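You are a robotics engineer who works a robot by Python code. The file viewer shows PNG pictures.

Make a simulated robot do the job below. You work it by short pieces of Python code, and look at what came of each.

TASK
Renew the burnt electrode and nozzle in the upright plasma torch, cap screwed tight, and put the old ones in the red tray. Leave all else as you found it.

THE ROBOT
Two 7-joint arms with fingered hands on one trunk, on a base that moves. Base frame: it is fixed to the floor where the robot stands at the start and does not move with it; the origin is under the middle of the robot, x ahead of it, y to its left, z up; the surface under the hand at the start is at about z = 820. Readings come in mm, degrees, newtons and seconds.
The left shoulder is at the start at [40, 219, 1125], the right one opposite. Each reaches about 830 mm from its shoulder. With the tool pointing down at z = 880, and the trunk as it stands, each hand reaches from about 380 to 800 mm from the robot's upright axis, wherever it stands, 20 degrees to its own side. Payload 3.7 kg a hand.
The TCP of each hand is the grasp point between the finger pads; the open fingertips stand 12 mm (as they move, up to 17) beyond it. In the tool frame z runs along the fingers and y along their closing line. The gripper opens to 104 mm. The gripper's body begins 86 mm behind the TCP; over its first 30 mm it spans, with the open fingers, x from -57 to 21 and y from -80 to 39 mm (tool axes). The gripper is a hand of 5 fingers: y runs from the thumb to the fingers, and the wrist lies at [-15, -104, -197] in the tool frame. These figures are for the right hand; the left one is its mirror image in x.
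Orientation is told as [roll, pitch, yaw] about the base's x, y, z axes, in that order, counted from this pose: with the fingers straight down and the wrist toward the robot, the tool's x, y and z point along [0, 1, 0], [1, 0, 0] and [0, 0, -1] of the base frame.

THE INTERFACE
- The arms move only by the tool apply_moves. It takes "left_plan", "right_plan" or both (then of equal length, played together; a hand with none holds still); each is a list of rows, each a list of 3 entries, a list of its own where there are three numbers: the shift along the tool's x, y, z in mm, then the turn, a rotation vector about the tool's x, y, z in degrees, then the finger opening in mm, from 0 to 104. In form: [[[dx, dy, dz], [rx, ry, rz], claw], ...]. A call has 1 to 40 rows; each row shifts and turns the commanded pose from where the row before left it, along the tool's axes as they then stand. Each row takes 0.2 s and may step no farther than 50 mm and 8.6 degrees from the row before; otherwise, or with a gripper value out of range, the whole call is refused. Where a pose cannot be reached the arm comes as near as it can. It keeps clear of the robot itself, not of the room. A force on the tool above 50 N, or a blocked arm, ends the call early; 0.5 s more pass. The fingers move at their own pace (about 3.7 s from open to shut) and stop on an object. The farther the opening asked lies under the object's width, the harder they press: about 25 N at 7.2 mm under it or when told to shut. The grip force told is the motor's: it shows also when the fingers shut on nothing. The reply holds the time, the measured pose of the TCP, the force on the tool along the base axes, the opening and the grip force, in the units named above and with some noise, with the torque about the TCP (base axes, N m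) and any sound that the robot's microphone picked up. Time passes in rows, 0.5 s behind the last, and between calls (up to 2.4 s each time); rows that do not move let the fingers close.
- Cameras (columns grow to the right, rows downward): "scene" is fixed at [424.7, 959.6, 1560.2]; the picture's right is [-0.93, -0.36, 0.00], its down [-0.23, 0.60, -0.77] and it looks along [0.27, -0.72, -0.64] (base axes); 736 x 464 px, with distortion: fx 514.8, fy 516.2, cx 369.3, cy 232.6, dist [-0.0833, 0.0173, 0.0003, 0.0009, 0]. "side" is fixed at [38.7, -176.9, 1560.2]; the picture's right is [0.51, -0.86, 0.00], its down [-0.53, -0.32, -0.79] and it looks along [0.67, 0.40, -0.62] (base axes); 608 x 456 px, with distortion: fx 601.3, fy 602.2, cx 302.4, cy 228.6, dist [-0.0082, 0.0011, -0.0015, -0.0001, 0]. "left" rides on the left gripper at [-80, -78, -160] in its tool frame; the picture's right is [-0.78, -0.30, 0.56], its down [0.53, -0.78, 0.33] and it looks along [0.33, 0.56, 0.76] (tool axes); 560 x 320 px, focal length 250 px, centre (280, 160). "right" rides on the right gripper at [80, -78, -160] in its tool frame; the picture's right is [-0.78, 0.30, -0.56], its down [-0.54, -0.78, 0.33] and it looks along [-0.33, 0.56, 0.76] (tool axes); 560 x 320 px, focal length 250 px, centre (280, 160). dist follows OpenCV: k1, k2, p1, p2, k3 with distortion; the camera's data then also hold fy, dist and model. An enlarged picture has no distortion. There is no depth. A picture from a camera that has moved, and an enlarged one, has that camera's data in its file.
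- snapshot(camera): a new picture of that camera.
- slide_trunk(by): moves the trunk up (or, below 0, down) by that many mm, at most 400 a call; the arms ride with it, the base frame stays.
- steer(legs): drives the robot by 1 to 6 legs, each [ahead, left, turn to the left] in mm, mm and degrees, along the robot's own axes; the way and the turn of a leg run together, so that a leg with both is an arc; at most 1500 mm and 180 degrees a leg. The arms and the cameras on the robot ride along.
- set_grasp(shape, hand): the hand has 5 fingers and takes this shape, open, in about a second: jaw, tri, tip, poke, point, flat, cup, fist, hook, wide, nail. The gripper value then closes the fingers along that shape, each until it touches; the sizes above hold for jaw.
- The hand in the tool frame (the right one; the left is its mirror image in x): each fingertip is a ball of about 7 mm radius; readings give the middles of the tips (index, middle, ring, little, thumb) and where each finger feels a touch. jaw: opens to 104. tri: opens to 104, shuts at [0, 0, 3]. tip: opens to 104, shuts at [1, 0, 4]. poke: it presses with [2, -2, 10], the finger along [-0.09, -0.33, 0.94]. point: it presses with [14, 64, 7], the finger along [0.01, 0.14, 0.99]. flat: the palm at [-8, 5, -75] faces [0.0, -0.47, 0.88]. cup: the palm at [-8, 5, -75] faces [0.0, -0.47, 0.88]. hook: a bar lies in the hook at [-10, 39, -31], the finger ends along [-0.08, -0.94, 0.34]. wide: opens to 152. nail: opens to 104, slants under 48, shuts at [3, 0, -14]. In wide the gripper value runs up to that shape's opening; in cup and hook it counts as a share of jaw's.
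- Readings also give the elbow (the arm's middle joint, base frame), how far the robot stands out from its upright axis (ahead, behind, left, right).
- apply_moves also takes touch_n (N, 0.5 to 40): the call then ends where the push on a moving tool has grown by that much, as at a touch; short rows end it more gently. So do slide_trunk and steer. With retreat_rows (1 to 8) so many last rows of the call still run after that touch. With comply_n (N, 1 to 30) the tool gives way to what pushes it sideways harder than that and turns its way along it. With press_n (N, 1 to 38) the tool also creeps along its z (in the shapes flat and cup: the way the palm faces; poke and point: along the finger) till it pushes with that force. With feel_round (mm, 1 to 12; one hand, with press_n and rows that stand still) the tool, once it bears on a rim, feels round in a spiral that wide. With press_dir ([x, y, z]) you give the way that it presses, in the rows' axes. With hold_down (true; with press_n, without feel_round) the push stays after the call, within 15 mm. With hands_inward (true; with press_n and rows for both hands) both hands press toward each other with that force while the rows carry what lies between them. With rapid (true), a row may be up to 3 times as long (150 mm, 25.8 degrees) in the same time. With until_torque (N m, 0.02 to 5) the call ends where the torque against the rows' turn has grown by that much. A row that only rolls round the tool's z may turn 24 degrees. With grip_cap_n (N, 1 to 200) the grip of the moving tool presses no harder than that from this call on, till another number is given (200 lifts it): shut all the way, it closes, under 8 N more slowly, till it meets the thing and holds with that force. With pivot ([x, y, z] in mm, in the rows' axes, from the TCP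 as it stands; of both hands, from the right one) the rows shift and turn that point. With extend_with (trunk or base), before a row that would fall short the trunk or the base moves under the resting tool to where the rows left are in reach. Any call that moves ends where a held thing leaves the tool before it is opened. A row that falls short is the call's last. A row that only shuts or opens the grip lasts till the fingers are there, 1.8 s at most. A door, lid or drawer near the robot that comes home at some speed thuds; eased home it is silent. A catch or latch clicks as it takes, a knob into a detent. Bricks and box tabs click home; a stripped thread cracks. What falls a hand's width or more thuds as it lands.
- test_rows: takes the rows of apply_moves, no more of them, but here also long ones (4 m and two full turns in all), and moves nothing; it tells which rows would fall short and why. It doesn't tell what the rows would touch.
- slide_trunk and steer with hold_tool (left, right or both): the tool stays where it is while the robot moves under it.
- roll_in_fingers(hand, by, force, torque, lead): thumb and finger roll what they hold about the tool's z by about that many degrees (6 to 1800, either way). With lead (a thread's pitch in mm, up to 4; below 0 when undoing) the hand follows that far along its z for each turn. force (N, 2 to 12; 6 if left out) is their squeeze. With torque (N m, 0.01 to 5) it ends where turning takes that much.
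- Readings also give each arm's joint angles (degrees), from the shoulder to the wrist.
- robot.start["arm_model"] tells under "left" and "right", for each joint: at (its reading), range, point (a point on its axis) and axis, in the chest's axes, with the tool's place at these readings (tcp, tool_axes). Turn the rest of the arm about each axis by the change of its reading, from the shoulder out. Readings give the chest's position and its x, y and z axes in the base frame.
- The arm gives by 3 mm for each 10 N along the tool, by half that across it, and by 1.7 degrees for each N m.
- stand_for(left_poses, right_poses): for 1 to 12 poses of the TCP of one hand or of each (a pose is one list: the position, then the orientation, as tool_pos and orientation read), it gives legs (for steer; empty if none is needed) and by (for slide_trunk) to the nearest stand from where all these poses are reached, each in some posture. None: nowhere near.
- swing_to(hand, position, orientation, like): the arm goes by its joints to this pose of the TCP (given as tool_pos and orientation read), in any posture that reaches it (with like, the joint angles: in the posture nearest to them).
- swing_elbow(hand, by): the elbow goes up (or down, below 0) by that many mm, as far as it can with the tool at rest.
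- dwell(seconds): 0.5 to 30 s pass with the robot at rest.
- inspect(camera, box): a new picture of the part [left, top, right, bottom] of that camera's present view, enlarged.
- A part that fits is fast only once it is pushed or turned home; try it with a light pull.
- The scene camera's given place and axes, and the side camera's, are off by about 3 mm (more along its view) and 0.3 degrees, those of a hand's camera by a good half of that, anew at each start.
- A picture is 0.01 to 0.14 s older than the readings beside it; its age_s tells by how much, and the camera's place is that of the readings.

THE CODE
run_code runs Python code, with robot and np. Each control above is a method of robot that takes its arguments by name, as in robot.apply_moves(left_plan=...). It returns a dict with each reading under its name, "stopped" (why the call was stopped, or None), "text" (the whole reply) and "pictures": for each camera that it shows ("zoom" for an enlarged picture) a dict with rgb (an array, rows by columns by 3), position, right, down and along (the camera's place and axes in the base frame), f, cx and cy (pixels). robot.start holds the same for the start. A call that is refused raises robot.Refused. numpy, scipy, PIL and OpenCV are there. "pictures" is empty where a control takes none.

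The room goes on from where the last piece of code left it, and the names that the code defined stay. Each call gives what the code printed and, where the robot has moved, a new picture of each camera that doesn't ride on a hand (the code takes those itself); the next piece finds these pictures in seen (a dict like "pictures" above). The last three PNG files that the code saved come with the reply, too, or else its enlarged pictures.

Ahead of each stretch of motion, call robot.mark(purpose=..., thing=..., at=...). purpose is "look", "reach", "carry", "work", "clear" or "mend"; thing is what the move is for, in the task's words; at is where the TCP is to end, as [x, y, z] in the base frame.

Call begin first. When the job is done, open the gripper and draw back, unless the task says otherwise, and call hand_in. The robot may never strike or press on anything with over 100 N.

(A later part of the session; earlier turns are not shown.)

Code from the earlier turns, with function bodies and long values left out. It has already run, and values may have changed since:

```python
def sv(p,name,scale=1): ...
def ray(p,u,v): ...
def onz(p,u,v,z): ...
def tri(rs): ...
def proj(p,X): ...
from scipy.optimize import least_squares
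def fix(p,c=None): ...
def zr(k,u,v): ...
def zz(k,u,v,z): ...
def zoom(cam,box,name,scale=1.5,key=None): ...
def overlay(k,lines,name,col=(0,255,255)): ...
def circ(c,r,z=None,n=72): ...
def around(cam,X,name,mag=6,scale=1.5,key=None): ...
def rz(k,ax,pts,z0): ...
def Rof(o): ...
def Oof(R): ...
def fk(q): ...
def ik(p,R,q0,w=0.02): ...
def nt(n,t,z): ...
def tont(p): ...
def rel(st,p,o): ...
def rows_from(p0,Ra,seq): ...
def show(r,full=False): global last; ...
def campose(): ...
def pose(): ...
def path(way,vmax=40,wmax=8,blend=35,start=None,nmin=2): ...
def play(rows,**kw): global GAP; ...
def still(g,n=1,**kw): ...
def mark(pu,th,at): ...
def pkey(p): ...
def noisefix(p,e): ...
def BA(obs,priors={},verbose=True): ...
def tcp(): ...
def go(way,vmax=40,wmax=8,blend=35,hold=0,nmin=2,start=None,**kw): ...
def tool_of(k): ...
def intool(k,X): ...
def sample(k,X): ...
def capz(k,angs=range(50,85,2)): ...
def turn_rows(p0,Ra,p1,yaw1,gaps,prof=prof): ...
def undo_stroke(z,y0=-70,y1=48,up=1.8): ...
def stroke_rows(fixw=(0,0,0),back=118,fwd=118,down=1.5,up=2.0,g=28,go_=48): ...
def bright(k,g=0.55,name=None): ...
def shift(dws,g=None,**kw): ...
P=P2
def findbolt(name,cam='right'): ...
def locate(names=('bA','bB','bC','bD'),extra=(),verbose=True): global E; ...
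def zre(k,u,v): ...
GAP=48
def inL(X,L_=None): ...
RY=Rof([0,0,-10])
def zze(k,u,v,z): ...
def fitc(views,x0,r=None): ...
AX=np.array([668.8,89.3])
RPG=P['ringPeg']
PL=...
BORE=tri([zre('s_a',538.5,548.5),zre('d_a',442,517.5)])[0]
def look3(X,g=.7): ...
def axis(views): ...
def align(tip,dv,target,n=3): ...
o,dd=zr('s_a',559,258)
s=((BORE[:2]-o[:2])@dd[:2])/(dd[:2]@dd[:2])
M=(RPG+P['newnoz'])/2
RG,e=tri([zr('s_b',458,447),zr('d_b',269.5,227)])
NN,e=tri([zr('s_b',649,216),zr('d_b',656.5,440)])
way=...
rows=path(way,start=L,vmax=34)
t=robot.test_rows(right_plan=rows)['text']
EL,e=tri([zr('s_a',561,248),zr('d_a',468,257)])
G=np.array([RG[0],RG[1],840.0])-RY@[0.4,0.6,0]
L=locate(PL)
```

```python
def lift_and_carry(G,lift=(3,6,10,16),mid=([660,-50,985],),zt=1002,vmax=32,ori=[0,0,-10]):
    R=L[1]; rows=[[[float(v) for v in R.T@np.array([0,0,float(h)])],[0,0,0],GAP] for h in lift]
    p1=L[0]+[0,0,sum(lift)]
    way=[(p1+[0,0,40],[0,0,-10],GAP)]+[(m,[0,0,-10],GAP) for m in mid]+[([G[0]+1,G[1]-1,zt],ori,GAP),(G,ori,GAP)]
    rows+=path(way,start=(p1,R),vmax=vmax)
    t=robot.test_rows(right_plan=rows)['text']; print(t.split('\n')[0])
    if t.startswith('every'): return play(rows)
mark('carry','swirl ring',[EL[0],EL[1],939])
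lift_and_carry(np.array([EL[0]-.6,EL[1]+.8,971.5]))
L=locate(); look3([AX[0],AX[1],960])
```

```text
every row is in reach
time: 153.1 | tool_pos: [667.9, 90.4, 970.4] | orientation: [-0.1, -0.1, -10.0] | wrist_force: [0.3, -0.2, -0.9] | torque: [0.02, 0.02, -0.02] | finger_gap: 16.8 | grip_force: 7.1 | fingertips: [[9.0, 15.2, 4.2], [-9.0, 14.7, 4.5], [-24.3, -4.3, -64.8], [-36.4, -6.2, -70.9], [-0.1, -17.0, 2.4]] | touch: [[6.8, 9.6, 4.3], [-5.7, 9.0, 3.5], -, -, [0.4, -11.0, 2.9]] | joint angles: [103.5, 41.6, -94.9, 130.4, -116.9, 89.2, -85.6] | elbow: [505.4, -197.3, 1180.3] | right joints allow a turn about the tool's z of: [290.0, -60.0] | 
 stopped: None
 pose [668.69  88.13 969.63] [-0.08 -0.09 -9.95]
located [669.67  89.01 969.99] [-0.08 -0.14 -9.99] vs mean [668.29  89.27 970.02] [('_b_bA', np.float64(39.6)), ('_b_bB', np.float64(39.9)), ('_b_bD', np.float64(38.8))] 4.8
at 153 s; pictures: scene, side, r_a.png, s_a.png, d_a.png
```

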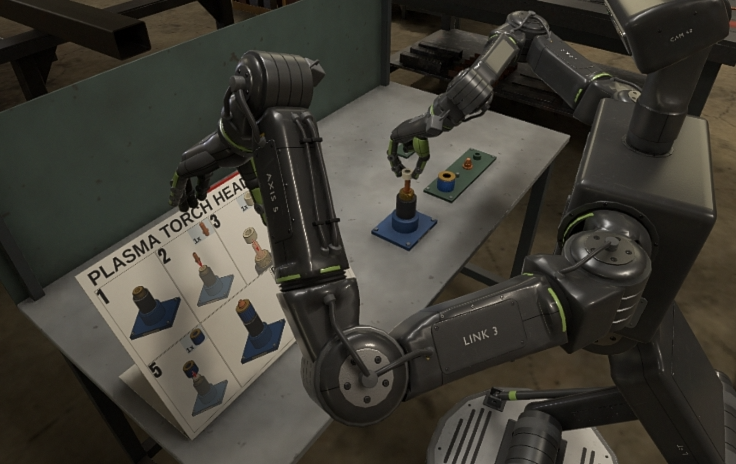

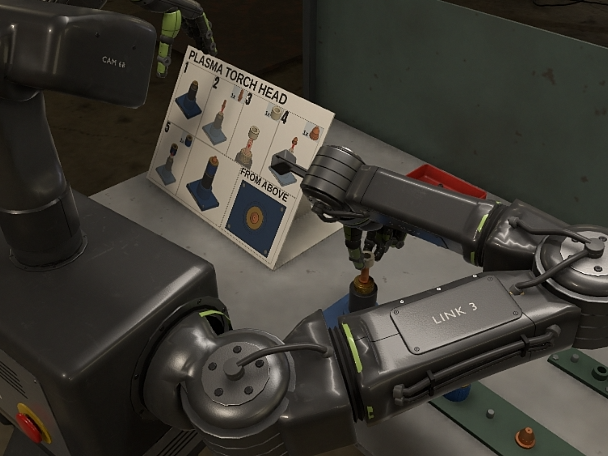

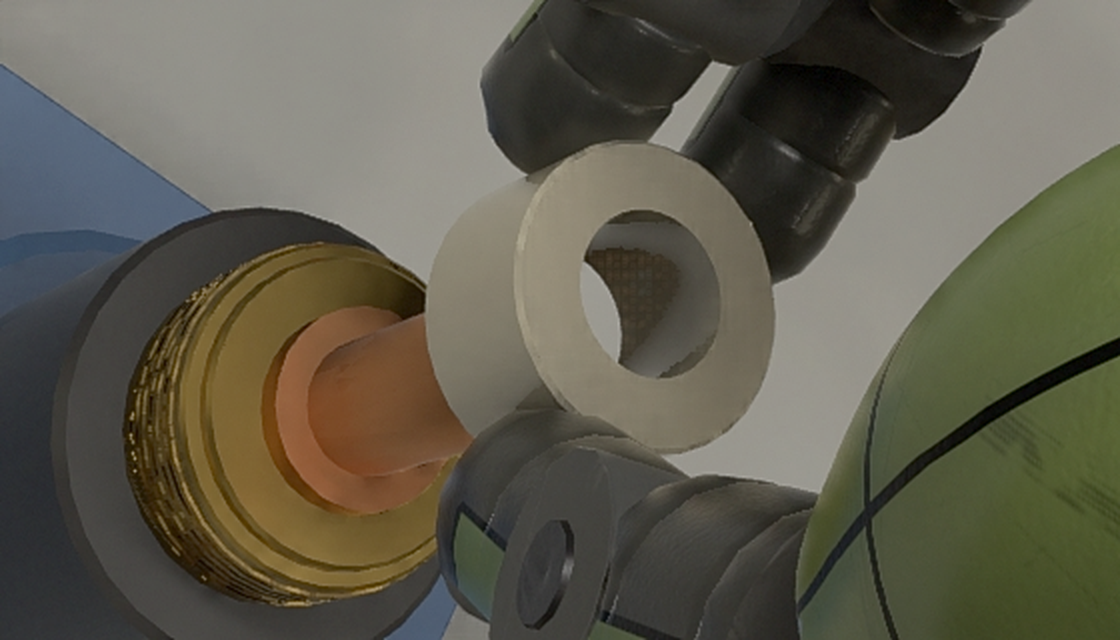

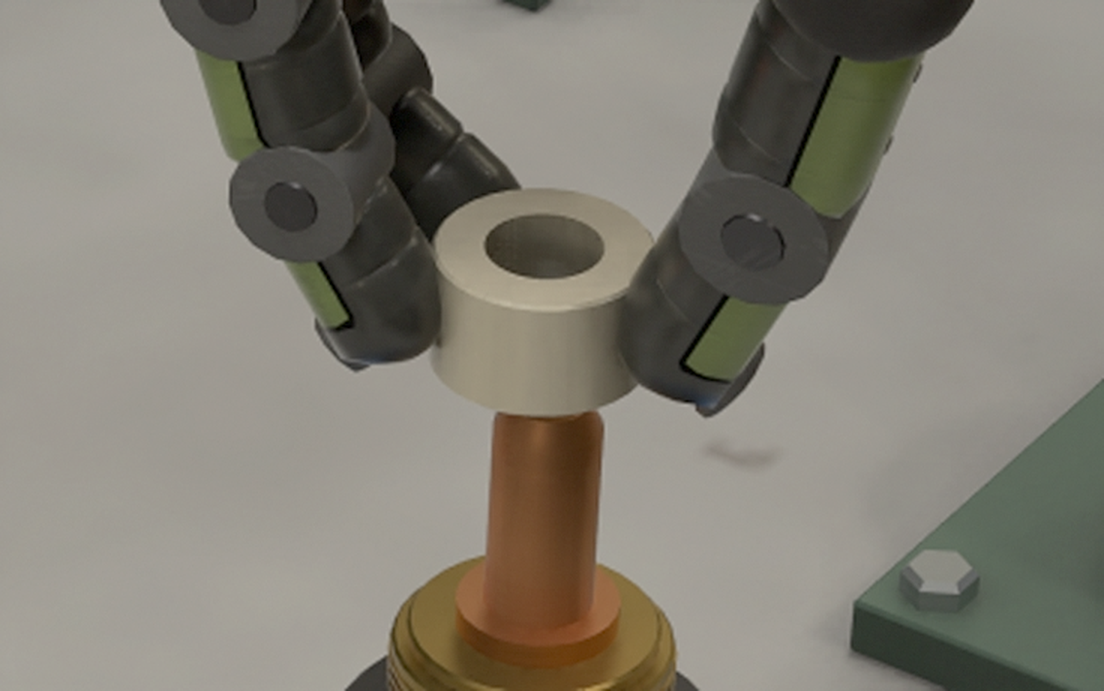

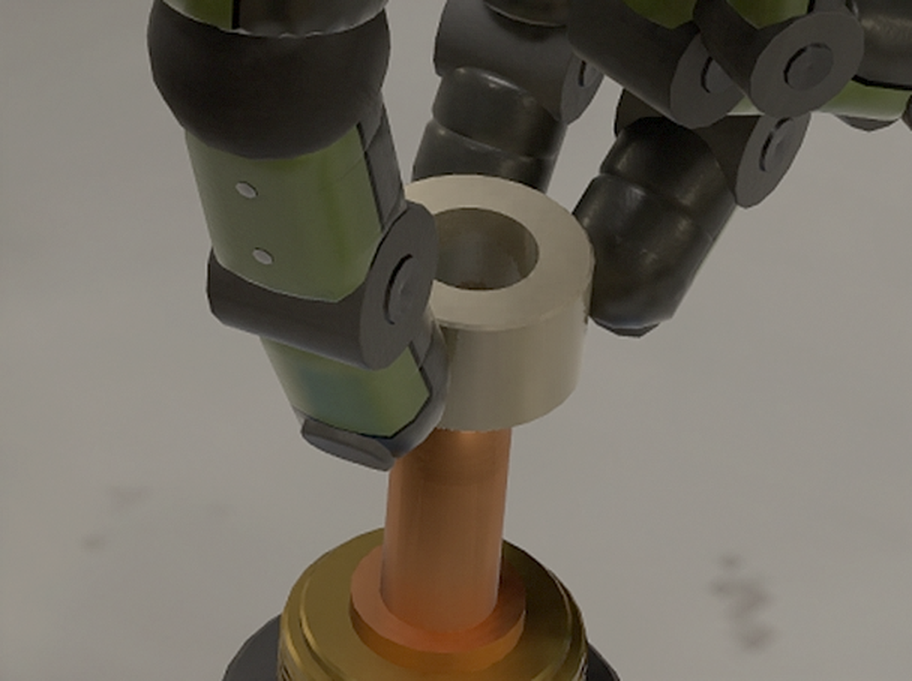

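```python
a,e=fitc([('s_a',[(484,245),(605,248),(545,215),(544,279)]),('d_a',[(472,208),(539,252),(478,290),(520,278)])],[669,89,971,6.4]);print('top',a,e)
b,e=fitc([('s_a',[(431,358),(480,404),(540,416),(600,407),(635,387)]),('d_a',[(465,431),(520,424),(560,401),(579,370)])],[669,89,957,12],r=11.9);print('bot',b,e)
print(tri([zre('s_a',544.5,247),zre('r_a',650.5,294)]))
RT=inL(np.r_[(a[:2]+b[:2])/2,a[2]-14]); d=EL[:2]-(a[:2]+b[:2])/2; print(d,RT)
if np.linalg.norm(d)<3:
    shift([[d[0]*.6,d[1]*.6,-1.5],[d[0]*.4,d[1]*.4,-2]])
    L=locate(); X=L[0]+L[1]@RT; d=EL[:2]-X[:2]; print(X,d)
    if np.linalg.norm(d)<1.2:
        h=X[2]-926.1
        shift([[d[0],d[1],-1.2],[0,0,-2],[0,0,-2.5],[0,0,-3.3],[0,0,-4],[0,0,-4],[0,0,-4],[0,0,-(h-24.5)],[0,0,-2],[0,0,-1],[0,0,-0.7]],touch_n=2.5)
        L=locate()
    look3([AX[0],AX[1],942])
```

```text
top [670.24  88.73 971.55   6.31] 0.2
bot [670.02  88.85 958.    12.  ] 0.23
(array([670.02,  89.32, 971.91]), [0.1, 0.1])
[-1.53 -0.1 ] [-0.13  0.46 12.44]
time: 153.8 | tool_pos: [666.5, 88.6, 966.0] | orientation: [-0.2, -0.1, -10.0] | wrist_force: [0.9, -0.4, 0.9] | torque: [-0.02, -0.01, -0.02] | finger_gap: 17.0 | grip_force: 6.9 | fingertips: [[9.0, 15.2, 4.2], [-9.0, 14.7, 4.5], [-24.3, -4.3, -64.8], [-36.4, -6.2, -70.9], [-0.1, -17.0, 2.4]] | touch: [[7.1, 10.2, 4.5], [-6.0, 9.9, 4.5], -, -, [0.0, -11.3, 3.5]] | joint angles: [103.1, 41.7, -95.2, 130.9, -117.5, 89.2, -85.2] | elbow: [507.0, -196.2, 1181.7] | right joints allow a turn about the tool's z of: [290.0, -60.0] | 
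 stopped: None
 pose [667.17  88.53 966.35] [-0.05 -0.2  -9.98]
located [667.93  88.53 966.56] [-0.12 -0.19 -9.98] vs mean [666.84  88.56 966.17] [('_b_bA', np.float64(39.4)), ('_b_bB', np.float64(39.5)), ('_b_bD', np.float64(39.1))] 3.4
[668.4   88.3  954.13] [0.2  0.39]
time: 156.4 | tool_pos: [668.3, 89.6, 939.7] | orientation: [-0.1, -0.1, -10.0] | wrist_force: [-0.1, -0.6, -0.5] | torque: [0.02, -0.02, -0.02] | finger_gap: 17.7 | grip_force: 7.0 | fingertips: [[9.0, 15.2, 4.2], [-7.4, 15.1, 3.3], [-24.3, -4.3, -64.8], [-36.4, -6.2, -70.9], [1.2, -17.0, 2.0]] | touch: [[5.5, 9.7, 3.7], [-6.2, 9.7, 3.3], -, -, [1.2, -11.9, 1.7]] | joint angles: [99.7, 41.3, -97.8, 131.3, -122.5, 88.0, -83.2] | elbow: [506.8, -193.9, 1168.1] | right joints allow a turn about the tool's z of: [290.0, -60.0] | 
 stopped: None
 pose [667.28  89.3  940.07] [-0.09 -0.18 -9.91]
located [668.    89.57 939.15] [-0.09 -0.14 -9.96] vs mean [667.79  89.45 939.88] [('_b_bA', np.float64(40.0)), ('_b_bB', np.float64(40.4)), ('_b_bD', np.float64(40.0))] 2.3
at 156 s; pictures: scene, side, r_a.png, s_a.png, d_a.png
```

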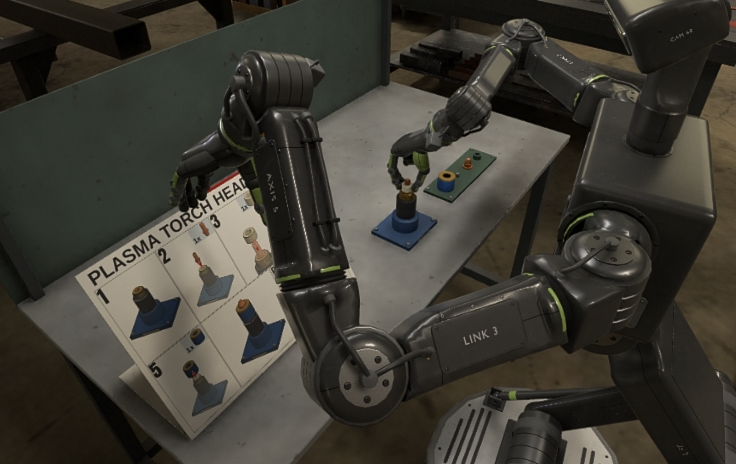

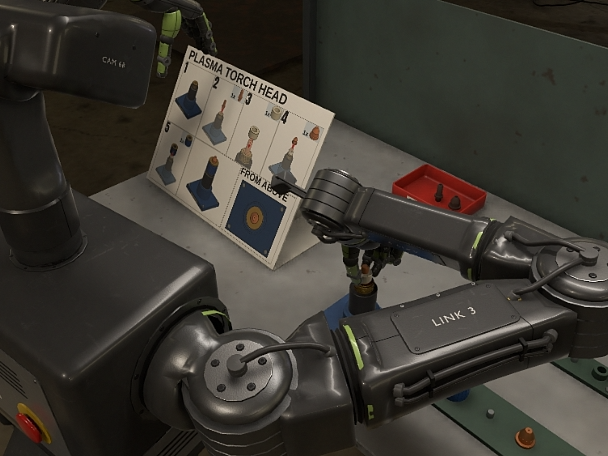

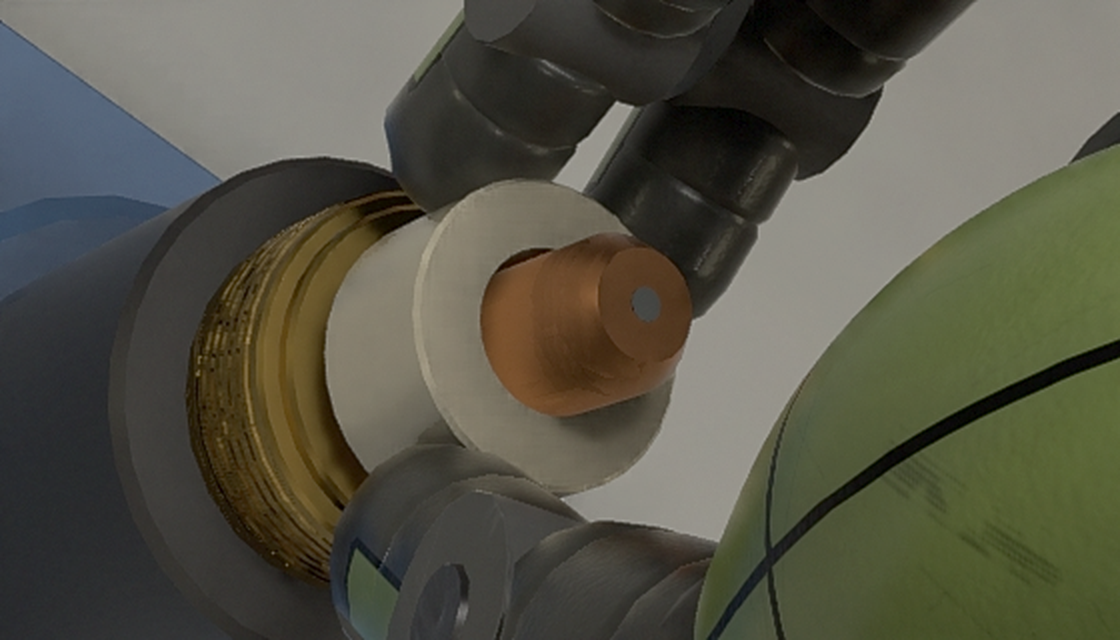

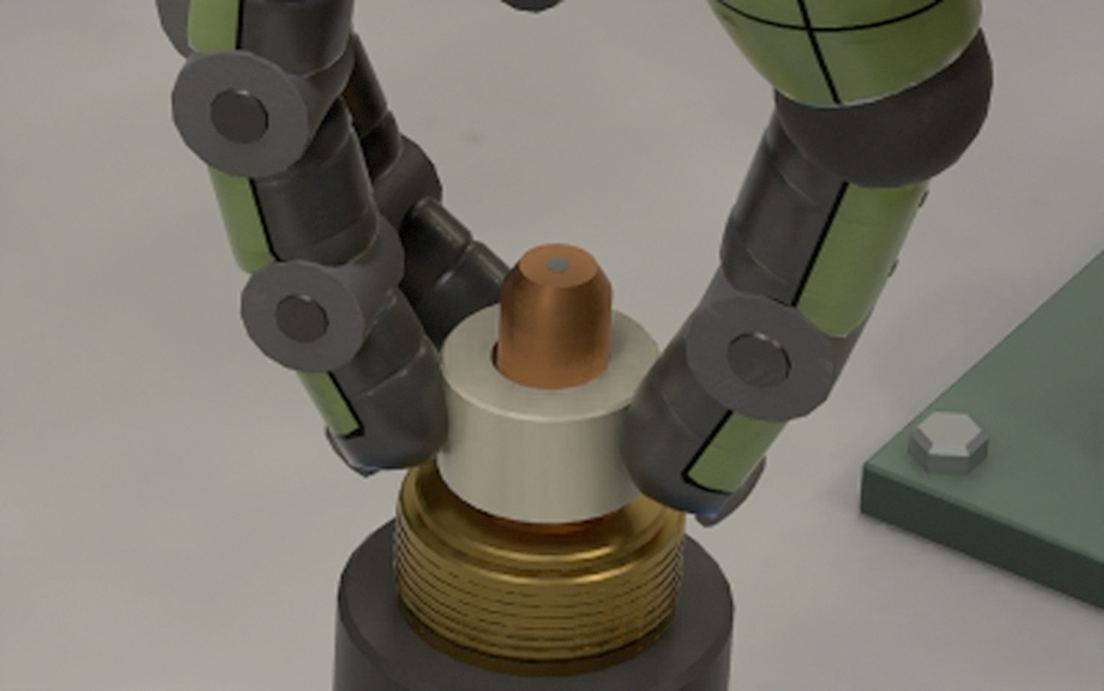

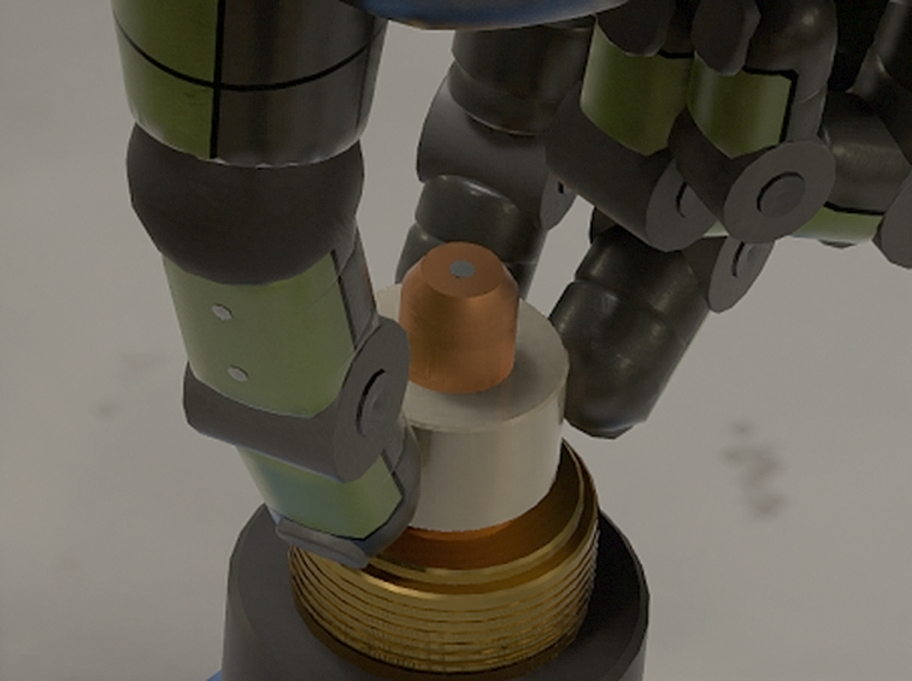

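```python
mark('clear','swirl ring',L[0])
still(31)
G=np.array([NN[0],NN[1],862])-RY@[0.0,0.4,0]
way=[(L[0]+[0,0,52],[0,0,-10],31),([660,-50,980],[0,0,-10],31),([G[0]+2,G[1]+2,915],[0,0,-10],31),(G+[1.2,1,0],[0,0,-10],31)]
rows=path(way,start=L,vmax=34); t=robot.test_rows(right_plan=rows)['text']; print(t)
if t.startswith('every'):
    mark('reach','new nozzle',[G[0],G[1],842.4])
    play(rows); L=locate(PL)
    around('right',NN,'r_a',5,2); bright('r_a',.7)
    around('scene',[AX[0],AX[1],940],'s_a',13); around('side',[AX[0],AX[1],940],'d_a',10)
```

```text
time: 157.7 | tool_pos: [668.3, 89.7, 939.8] | orientation: [-0.1, -0.1, -10.0] | wrist_force: [0.1, 0.6, -1.0] | mean force: [-0.03, -0.26, 0.16] | torque: [-0.03, 0.0, 0.0] | finger_gap: 32.2 | grip_force: 0.0 | fingertips: [[8.9, 22.6, 3.5], [-8.0, 22.6, 4.0], [-24.9, -8.5, -57.3], [-36.2, -7.7, -63.4], [-0.4, -24.7, 2.7]] | joint angles: [99.7, 41.3, -97.7, 131.3, -122.5, 88.0, -83.2] | elbow: [506.8, -193.9, 1168.1] | right joints allow a turn about the tool's z of: [290.0, -60.0] | 
 stopped: None
 pose [667.19  89.29 940.18] [-0.09 -0.18 -9.91]
every row is in reach
right fingertips at the last pose, as now bent (base frame): [[612.0, -194.0, 858.0], [609.0, -211.0, 858.0], [575.0, -222.0, 919.0], [574.0, -233.0, 925.0], [564.0, -195.0, 859.0]]
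time: 161.4 | tool_pos: [585.8, -200.6, 861.3] | orientation: [0.2, 0.2, -10.0] | wrist_force: [0.5, -0.1, 0.8] | torque: [0.0, 0.02, -0.01] | finger_gap: 31.6 | grip_force: 0.1 | fingertips: [[8.8, 23.4, 3.6], [-8.0, 22.6, 4.0], [-25.2, -7.0, -55.8], [-35.8, -8.4, -61.3], [-0.4, -24.7, 2.7]] | joint angles: [95.1, 101.5, -108.9, 128.2, -124.4, 50.1, -136.1] | elbow: [207.2, -288.8, 1113.6] | right joints allow a turn about the tool's z of: [330.0, -20.0] | 
 stopped: None
 pose [ 587.54 -199.33  862.96] [  0.23   0.16 -10.08]
located [ 586.86 -199.76  862.26] [  0.22   0.18 -10.05] vs mean [ 586.67 -199.97  862.13] [('_b_pB', np.float64(40.0))] 0.2
at 161 s; pictures: scene, side, r_a.png, s_a.png, d_a.png
```

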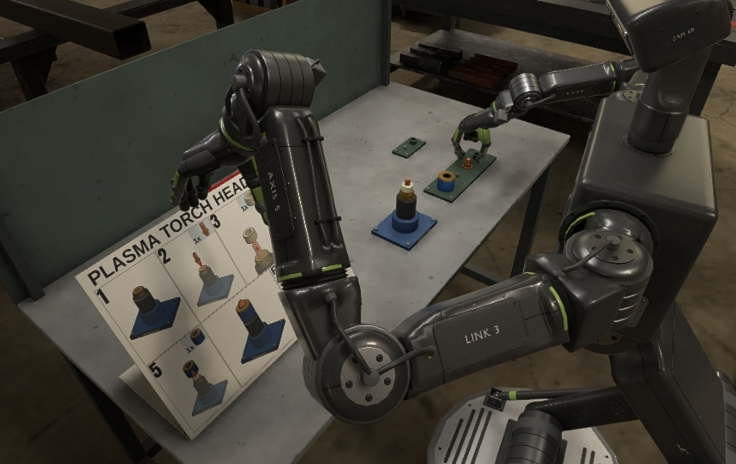

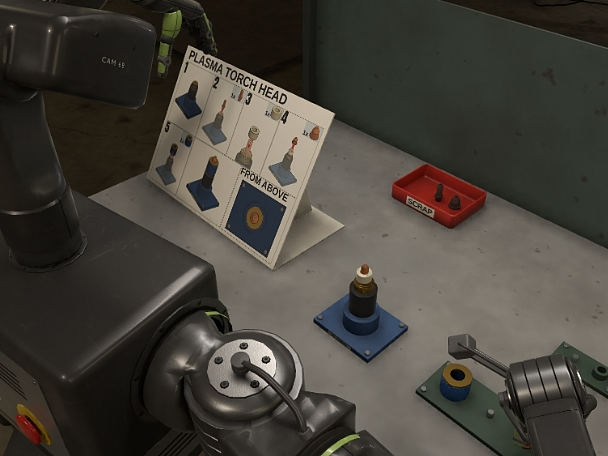

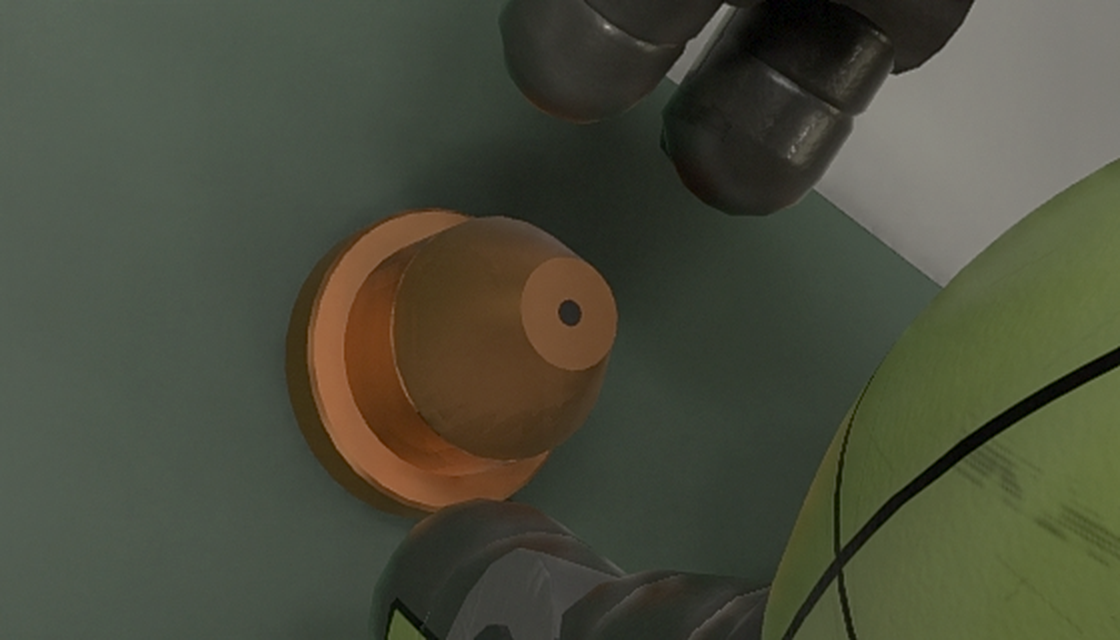

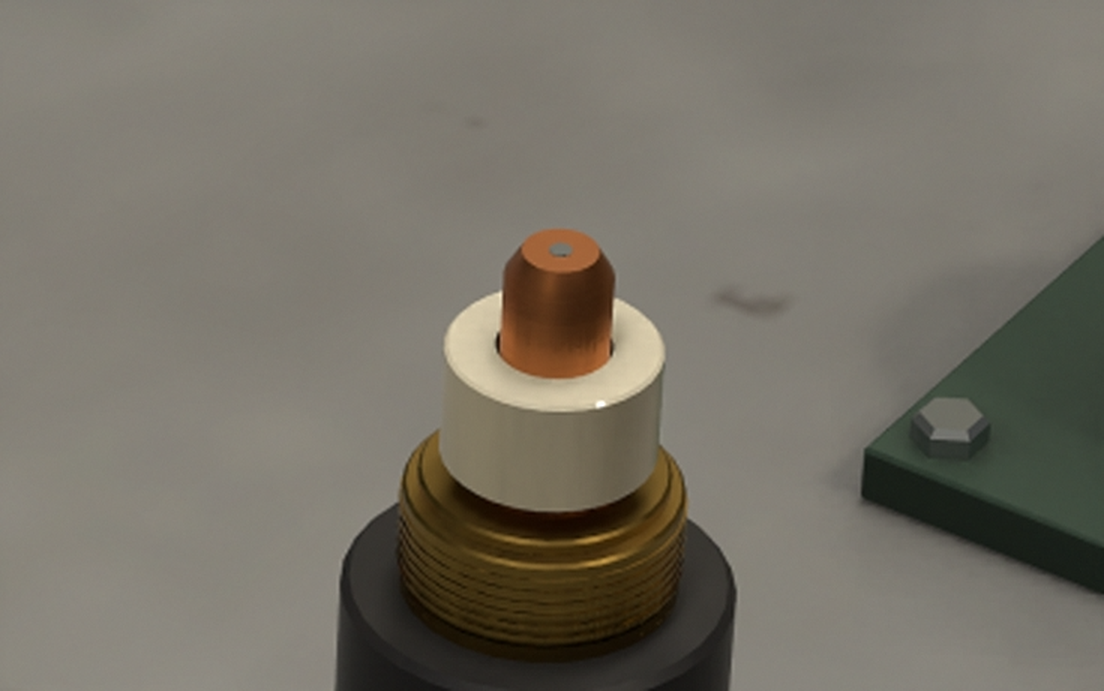

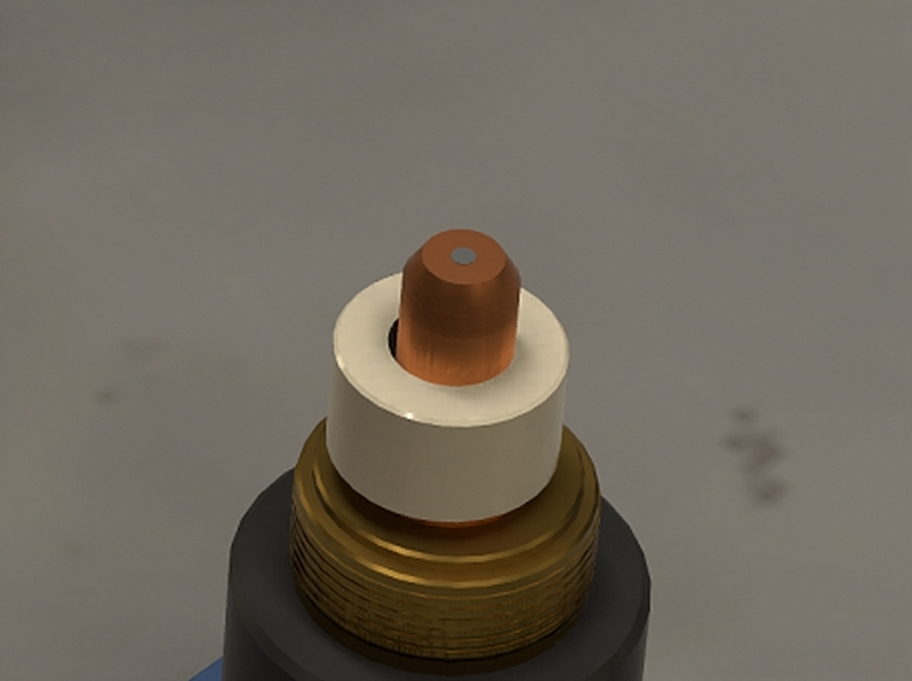

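```python
EL,e=tri([zr('s_a',561,250),zr('d_a',463,256)]); print('el',EL,e); print('ring',tri([zr('s_a',555,349),zr('d_a',451,347)]))
L=locate(PL,extra=[(('r_a',569,313),NN)]); print(inL(NN))
G=np.array([NN[0],NN[1],842.6])-RY@[0.2,0.5,0]
go([(G,[0,0,-10],28)],vmax=8,start=L)
still(10,1,grip_cap_n=8)
L=locate(PL); print(inL(NN))
around('right',NN,'r_a',5,2); bright('r_a',.7)
around('scene',NN,'s_a',13); bright('s_a',.7)
```

```text
el [668.44  89.16 952.19] [0.08, 0.08]
ring (array([668.36,  89.59, 939.57]), [0.03, 0.03])
located [ 587.16 -199.51  861.66] [  0.21   0.18 -10.04] vs mean [ 586.67 -199.97  862.13] [('_b_pB', np.float64(40.0)), ('r_a', 0)] 1.7
[-0.73  2.57  9.46]
time: 162.7 | tool_pos: [589.8, -199.3, 842.5] | orientation: [-0.1, 0.0, -10.0] | wrist_force: [0.2, 0.0, 0.3] | torque: [0.02, -0.04, 0.02] | finger_gap: 28.6 | grip_force: 0.3 | fingertips: [[8.9, 21.5, 3.9], [-8.1, 21.8, 3.7], [-25.2, -7.0, -55.8], [-35.8, -8.4, -61.3], [0.8, -21.7, 3.1]] | joint angles: [93.2, 99.9, -111.4, 127.0, -128.9, 47.1, -132.8] | elbow: [216.3, -293.1, 1116.2] | right joints allow a turn about the tool's z of: [330.0, -20.0] | 
 stopped: None
 pose [ 589.05 -200.6   843.78] [ -0.06   0.   -10.07]
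time: 164.2 | tool_pos: [590.1, -200.1, 842.7] | orientation: [-0.1, 0.0, -9.9] | wrist_force: [-0.2, 0.4, -0.4] | mean force: [-0.34, 0.04, 0.13] | torque: [0.01, 0.02, -0.01] | finger_gap: 14.1 | grip_force: 6.1 | fingertips: [[8.0, 12.5, 4.3], [-10.0, 16.3, 3.5], [-23.9, -7.0, -60.1], [-36.0, -7.3, -67.5], [0.0, -14.6, 3.1]] | touch: [[5.3, 7.9, 4.7], [-4.7, 11.8, 10.1], -, -, [-1.0, -9.0, 3.4]] | joint angles: [93.2, 99.8, -111.5, 127.0, -129.1, 47.1, -132.6] | elbow: [216.5, -292.1, 1118.0] | right joints allow a turn about the tool's z of: [330.0, -20.0] | 
 stopped: None
 pose [ 590.32 -199.31  842.95] [-0.02 -0.09 -9.95]
located [ 590.1  -200.03  842.68] [-0.07 -0.04 -9.92] vs mean [ 590.21 -199.71  842.83] [('_b_pB', np.float64(39.5))] 0.3
[-0.71 -0.43 -9.52]
at 164 s; pictures: scene, side, r_a.png, s_a.png
```

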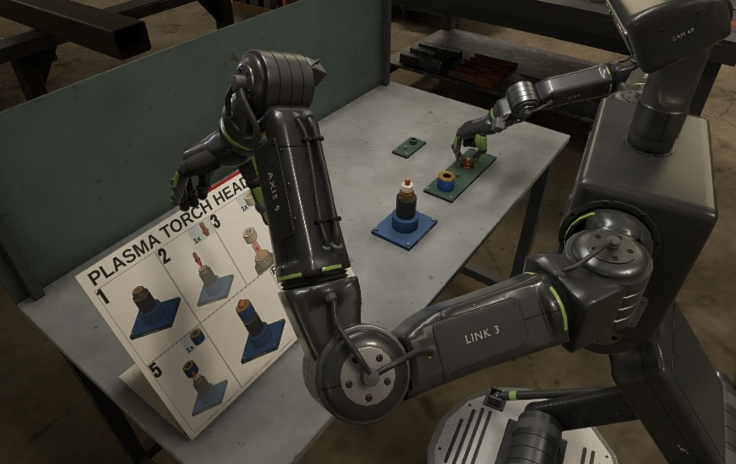

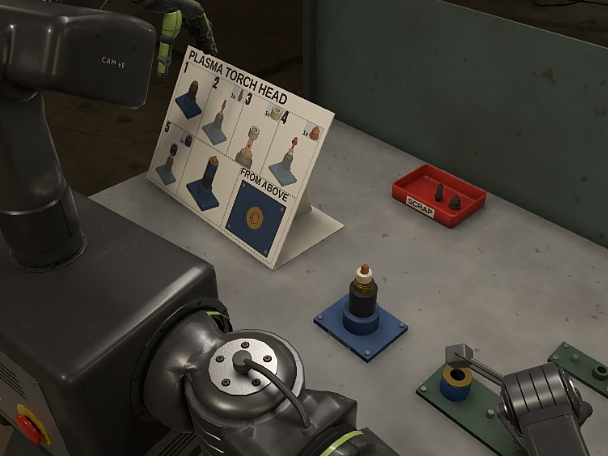

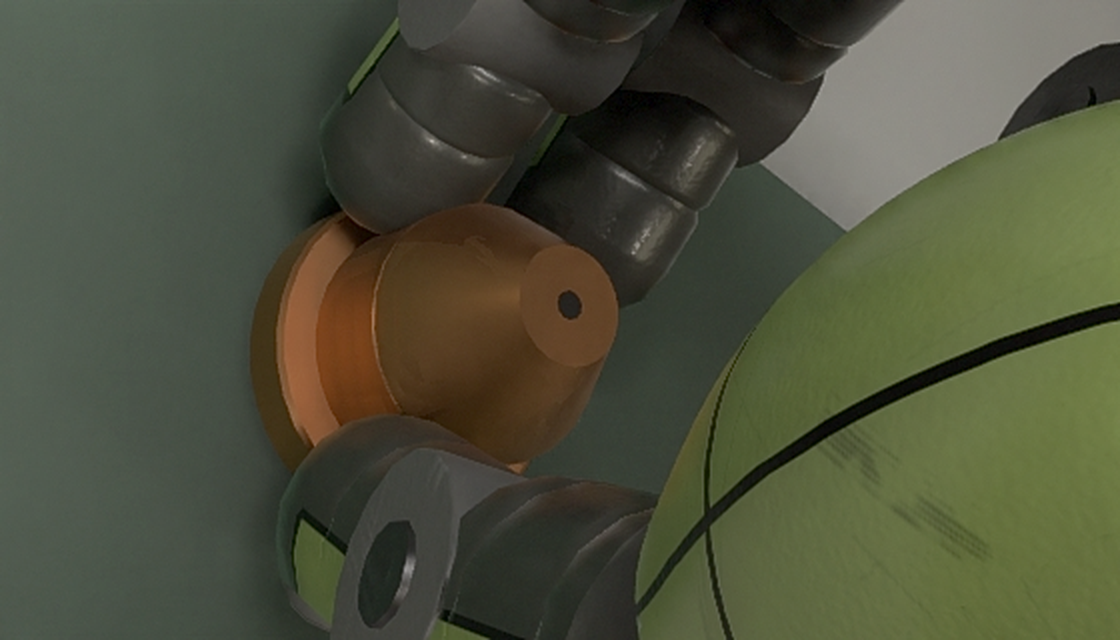

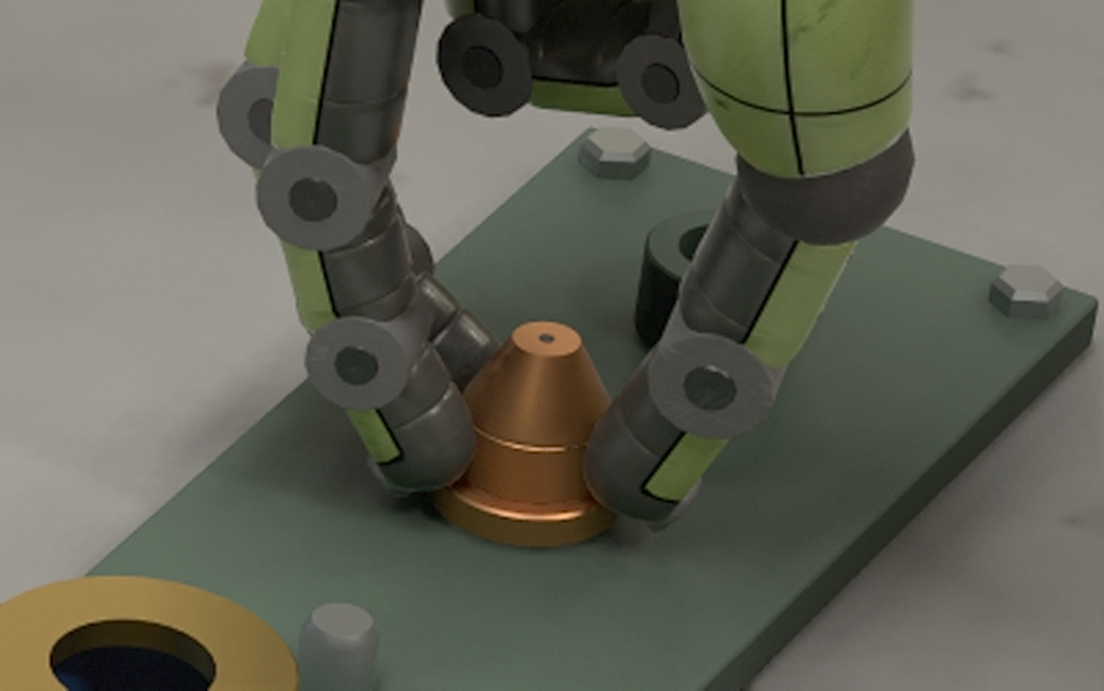

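```python
mark('carry','new nozzle',[EL[0],EL[1],955.5])
shift([[0,0,2],[0,0,4],[0,0,6],[0,0,6],[0,0,4]])
L=locate(PL)
around('right',L[0],'r_a',5,2); bright('r_a',.7)
around('scene',L[0]-[0,0,10],'s_a',13); bright('s_a',.7)
```

```text
time: 165.6 | tool_pos: [589.3, -200.4, 864.8] | orientation: [-0.1, 0.0, -10.0] | wrist_force: [1.0, 0.0, -0.8] | torque: [0.05, 0.03, -0.02] | finger_gap: 13.1 | grip_force: 5.3 | fingertips: [[8.0, 12.5, 4.3], [-10.0, 16.3, 3.5], [-25.0, -5.1, -64.7], [-36.5, -6.5, -70.9], [0.0, -14.6, 3.1]] | touch: [[5.3, 8.3, 4.7], [-5.1, 11.9, 9.0], -, -, [-1.4, -9.3, 2.4]] | joint angles: [94.2, 101.1, -107.4, 128.0, -124.1, 50.5, -136.2] | elbow: [210.0, -286.9, 1118.9] | right joints allow a turn about the tool's z of: [330.0, -20.0] | 
 stopped: None
 pose [ 589.5  -202.08  865.49] [ -0.07   0.01 -10.03]
located [ 589.62 -201.17  864.88] [ -0.09   0.   -10.  ] vs mean [ 589.4  -201.24  865.14] [('_b_pA', np.float64(35.9)), ('_b_pB', np.float64(40.0))] 1.4
at 166 s; pictures: scene, side, r_a.png, s_a.png
```

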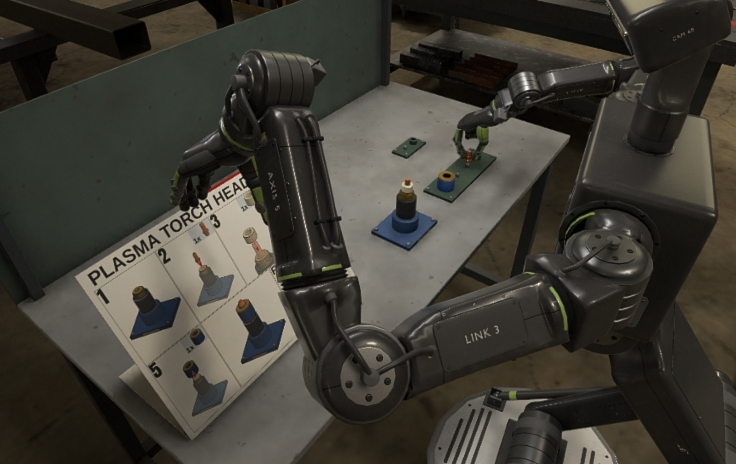

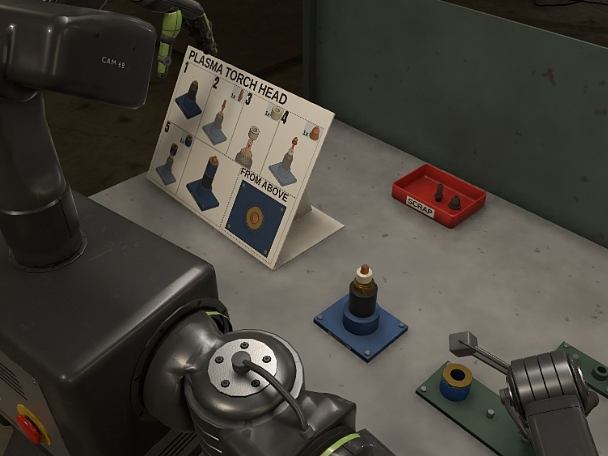

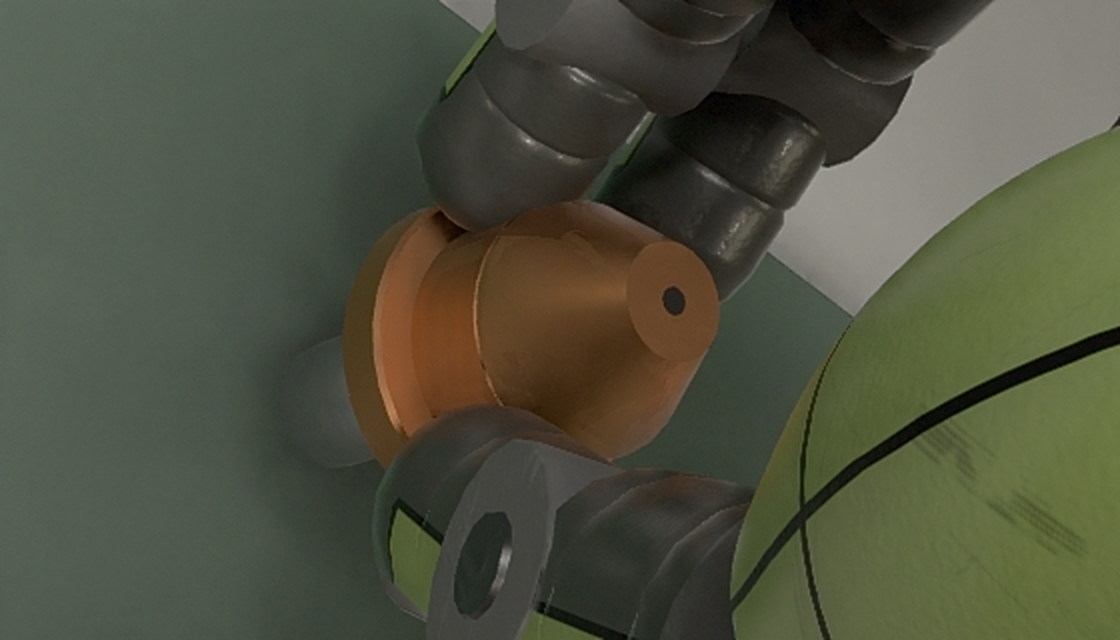

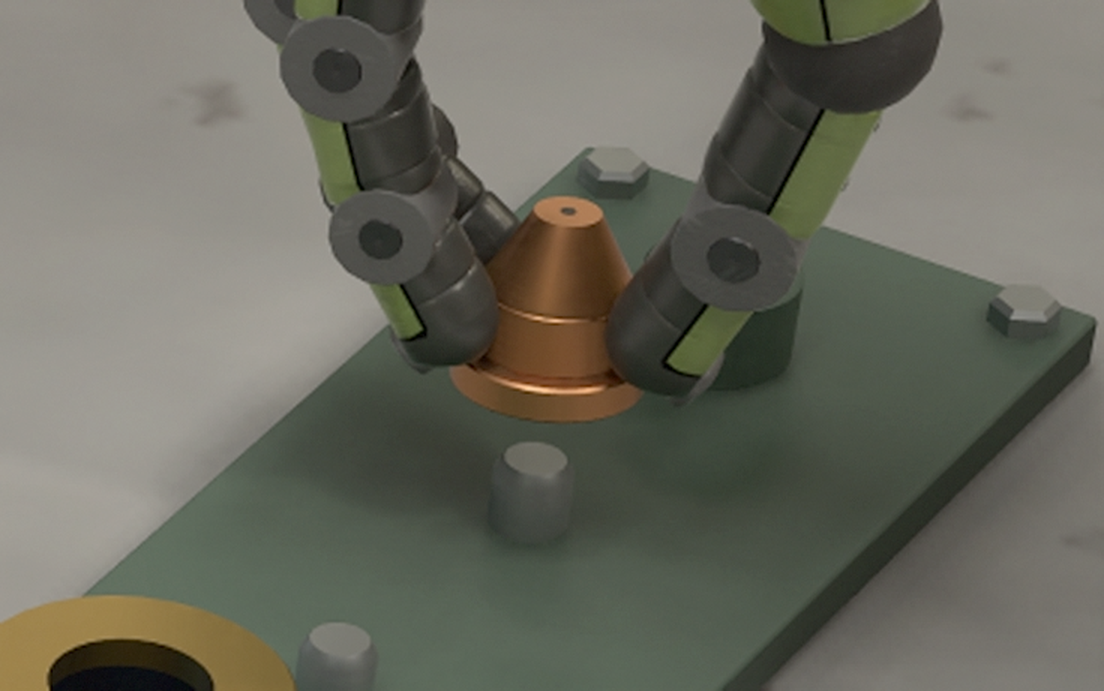

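```python
def fitnoz(views,x0):
    # views: (key, top px, [(r,h below top,[px...])...])
    def f(x):
        top=x[:3]; dv=np.r_[x[3:5],-1]; dv=dv/np.linalg.norm(dv); out=[]
        for k,tp,cs in views:
            if tp: o,d=zre(k,*tp); out+=list(2*np.cross(top-o,d))
            for r,h,pts in cs:
                c=top+h*dv
                for u,v in pts:
                    o,d=zre(k,u,v); X=o+d*((c-o)@dv)/(d@dv); out.append(np.linalg.norm(X-c)-r)
        return out
    s=least_squares(f,np.r_[x0,0,0]); dv=np.r_[s.x[3:5],-1]; return s.x[:3],dv/np.linalg.norm(dv),np.abs(s.fun).max()
top,dv,e=fitnoz([('s_a',(568,211),[(13,25,[(451,375),(490,408),(550,422),(600,418),(640,396)])]),('r_a',(674,301),[(13,25,[(343,340),(355,285),(385,232),(355,410),(380,463)]),(10.1,11.5,[(476,320),(485,250),(497,395)])])],L[0]+[0,0,10])
print(top,np.degrees(dv[:2]),e,inL(top),inL(top+25*dv))
still(6)
L=locate(PL); around('right',L[0],'r_b',5,2); bright('r_b',.7); around('scene',L[0]-[0,0,10],'s_b',13); bright('s_b',.7)
```

```text
[ 590.52 -203.88  874.02] [-1.37  3.76] 0.3985831666591366 [-2.53  1.35 -9.14] [-0.98  0.48 15.8 ]
time: 166.0 | tool_pos: [589.4, -200.5, 864.7] | orientation: [-0.1, 0.0, -9.9] | wrist_force: [-0.4, -0.8, -0.8] | mean force: [0.14, 0.36, -0.43] | torque: [0.01, 0.03, -0.01] | finger_gap: 13.1 | grip_force: 5.6 | fingertips: [[8.0, 12.5, 4.3], [-10.0, 16.3, 3.5], [-25.0, -5.1, -64.7], [-36.5, -6.5, -70.9], [0.0, -14.6, 3.1]] | touch: [[4.5, 8.6, 3.5], [-4.8, 11.1, 8.8], -, -, [-1.6, -8.9, 3.0]] | joint angles: [94.2, 101.1, -107.4, 128.0, -124.1, 50.5, -136.2] | elbow: [210.0, -286.9, 1118.9] | right joints allow a turn about the tool's z of: [330.0, -20.0] | 
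 stopped: None
 pose [ 589.62 -202.16  865.48] [ -0.06   0.   -10.02]
located [ 589.98 -201.31  864.97] [-0.09 -0.   -9.96] vs mean [ 589.51 -201.33  865.09] [('_b_pA', np.float64(35.9)), ('_b_pB', np.float64(39.9))] 1.3
at 166 s; pictures: scene, side, r_b.png, s_b.png
```

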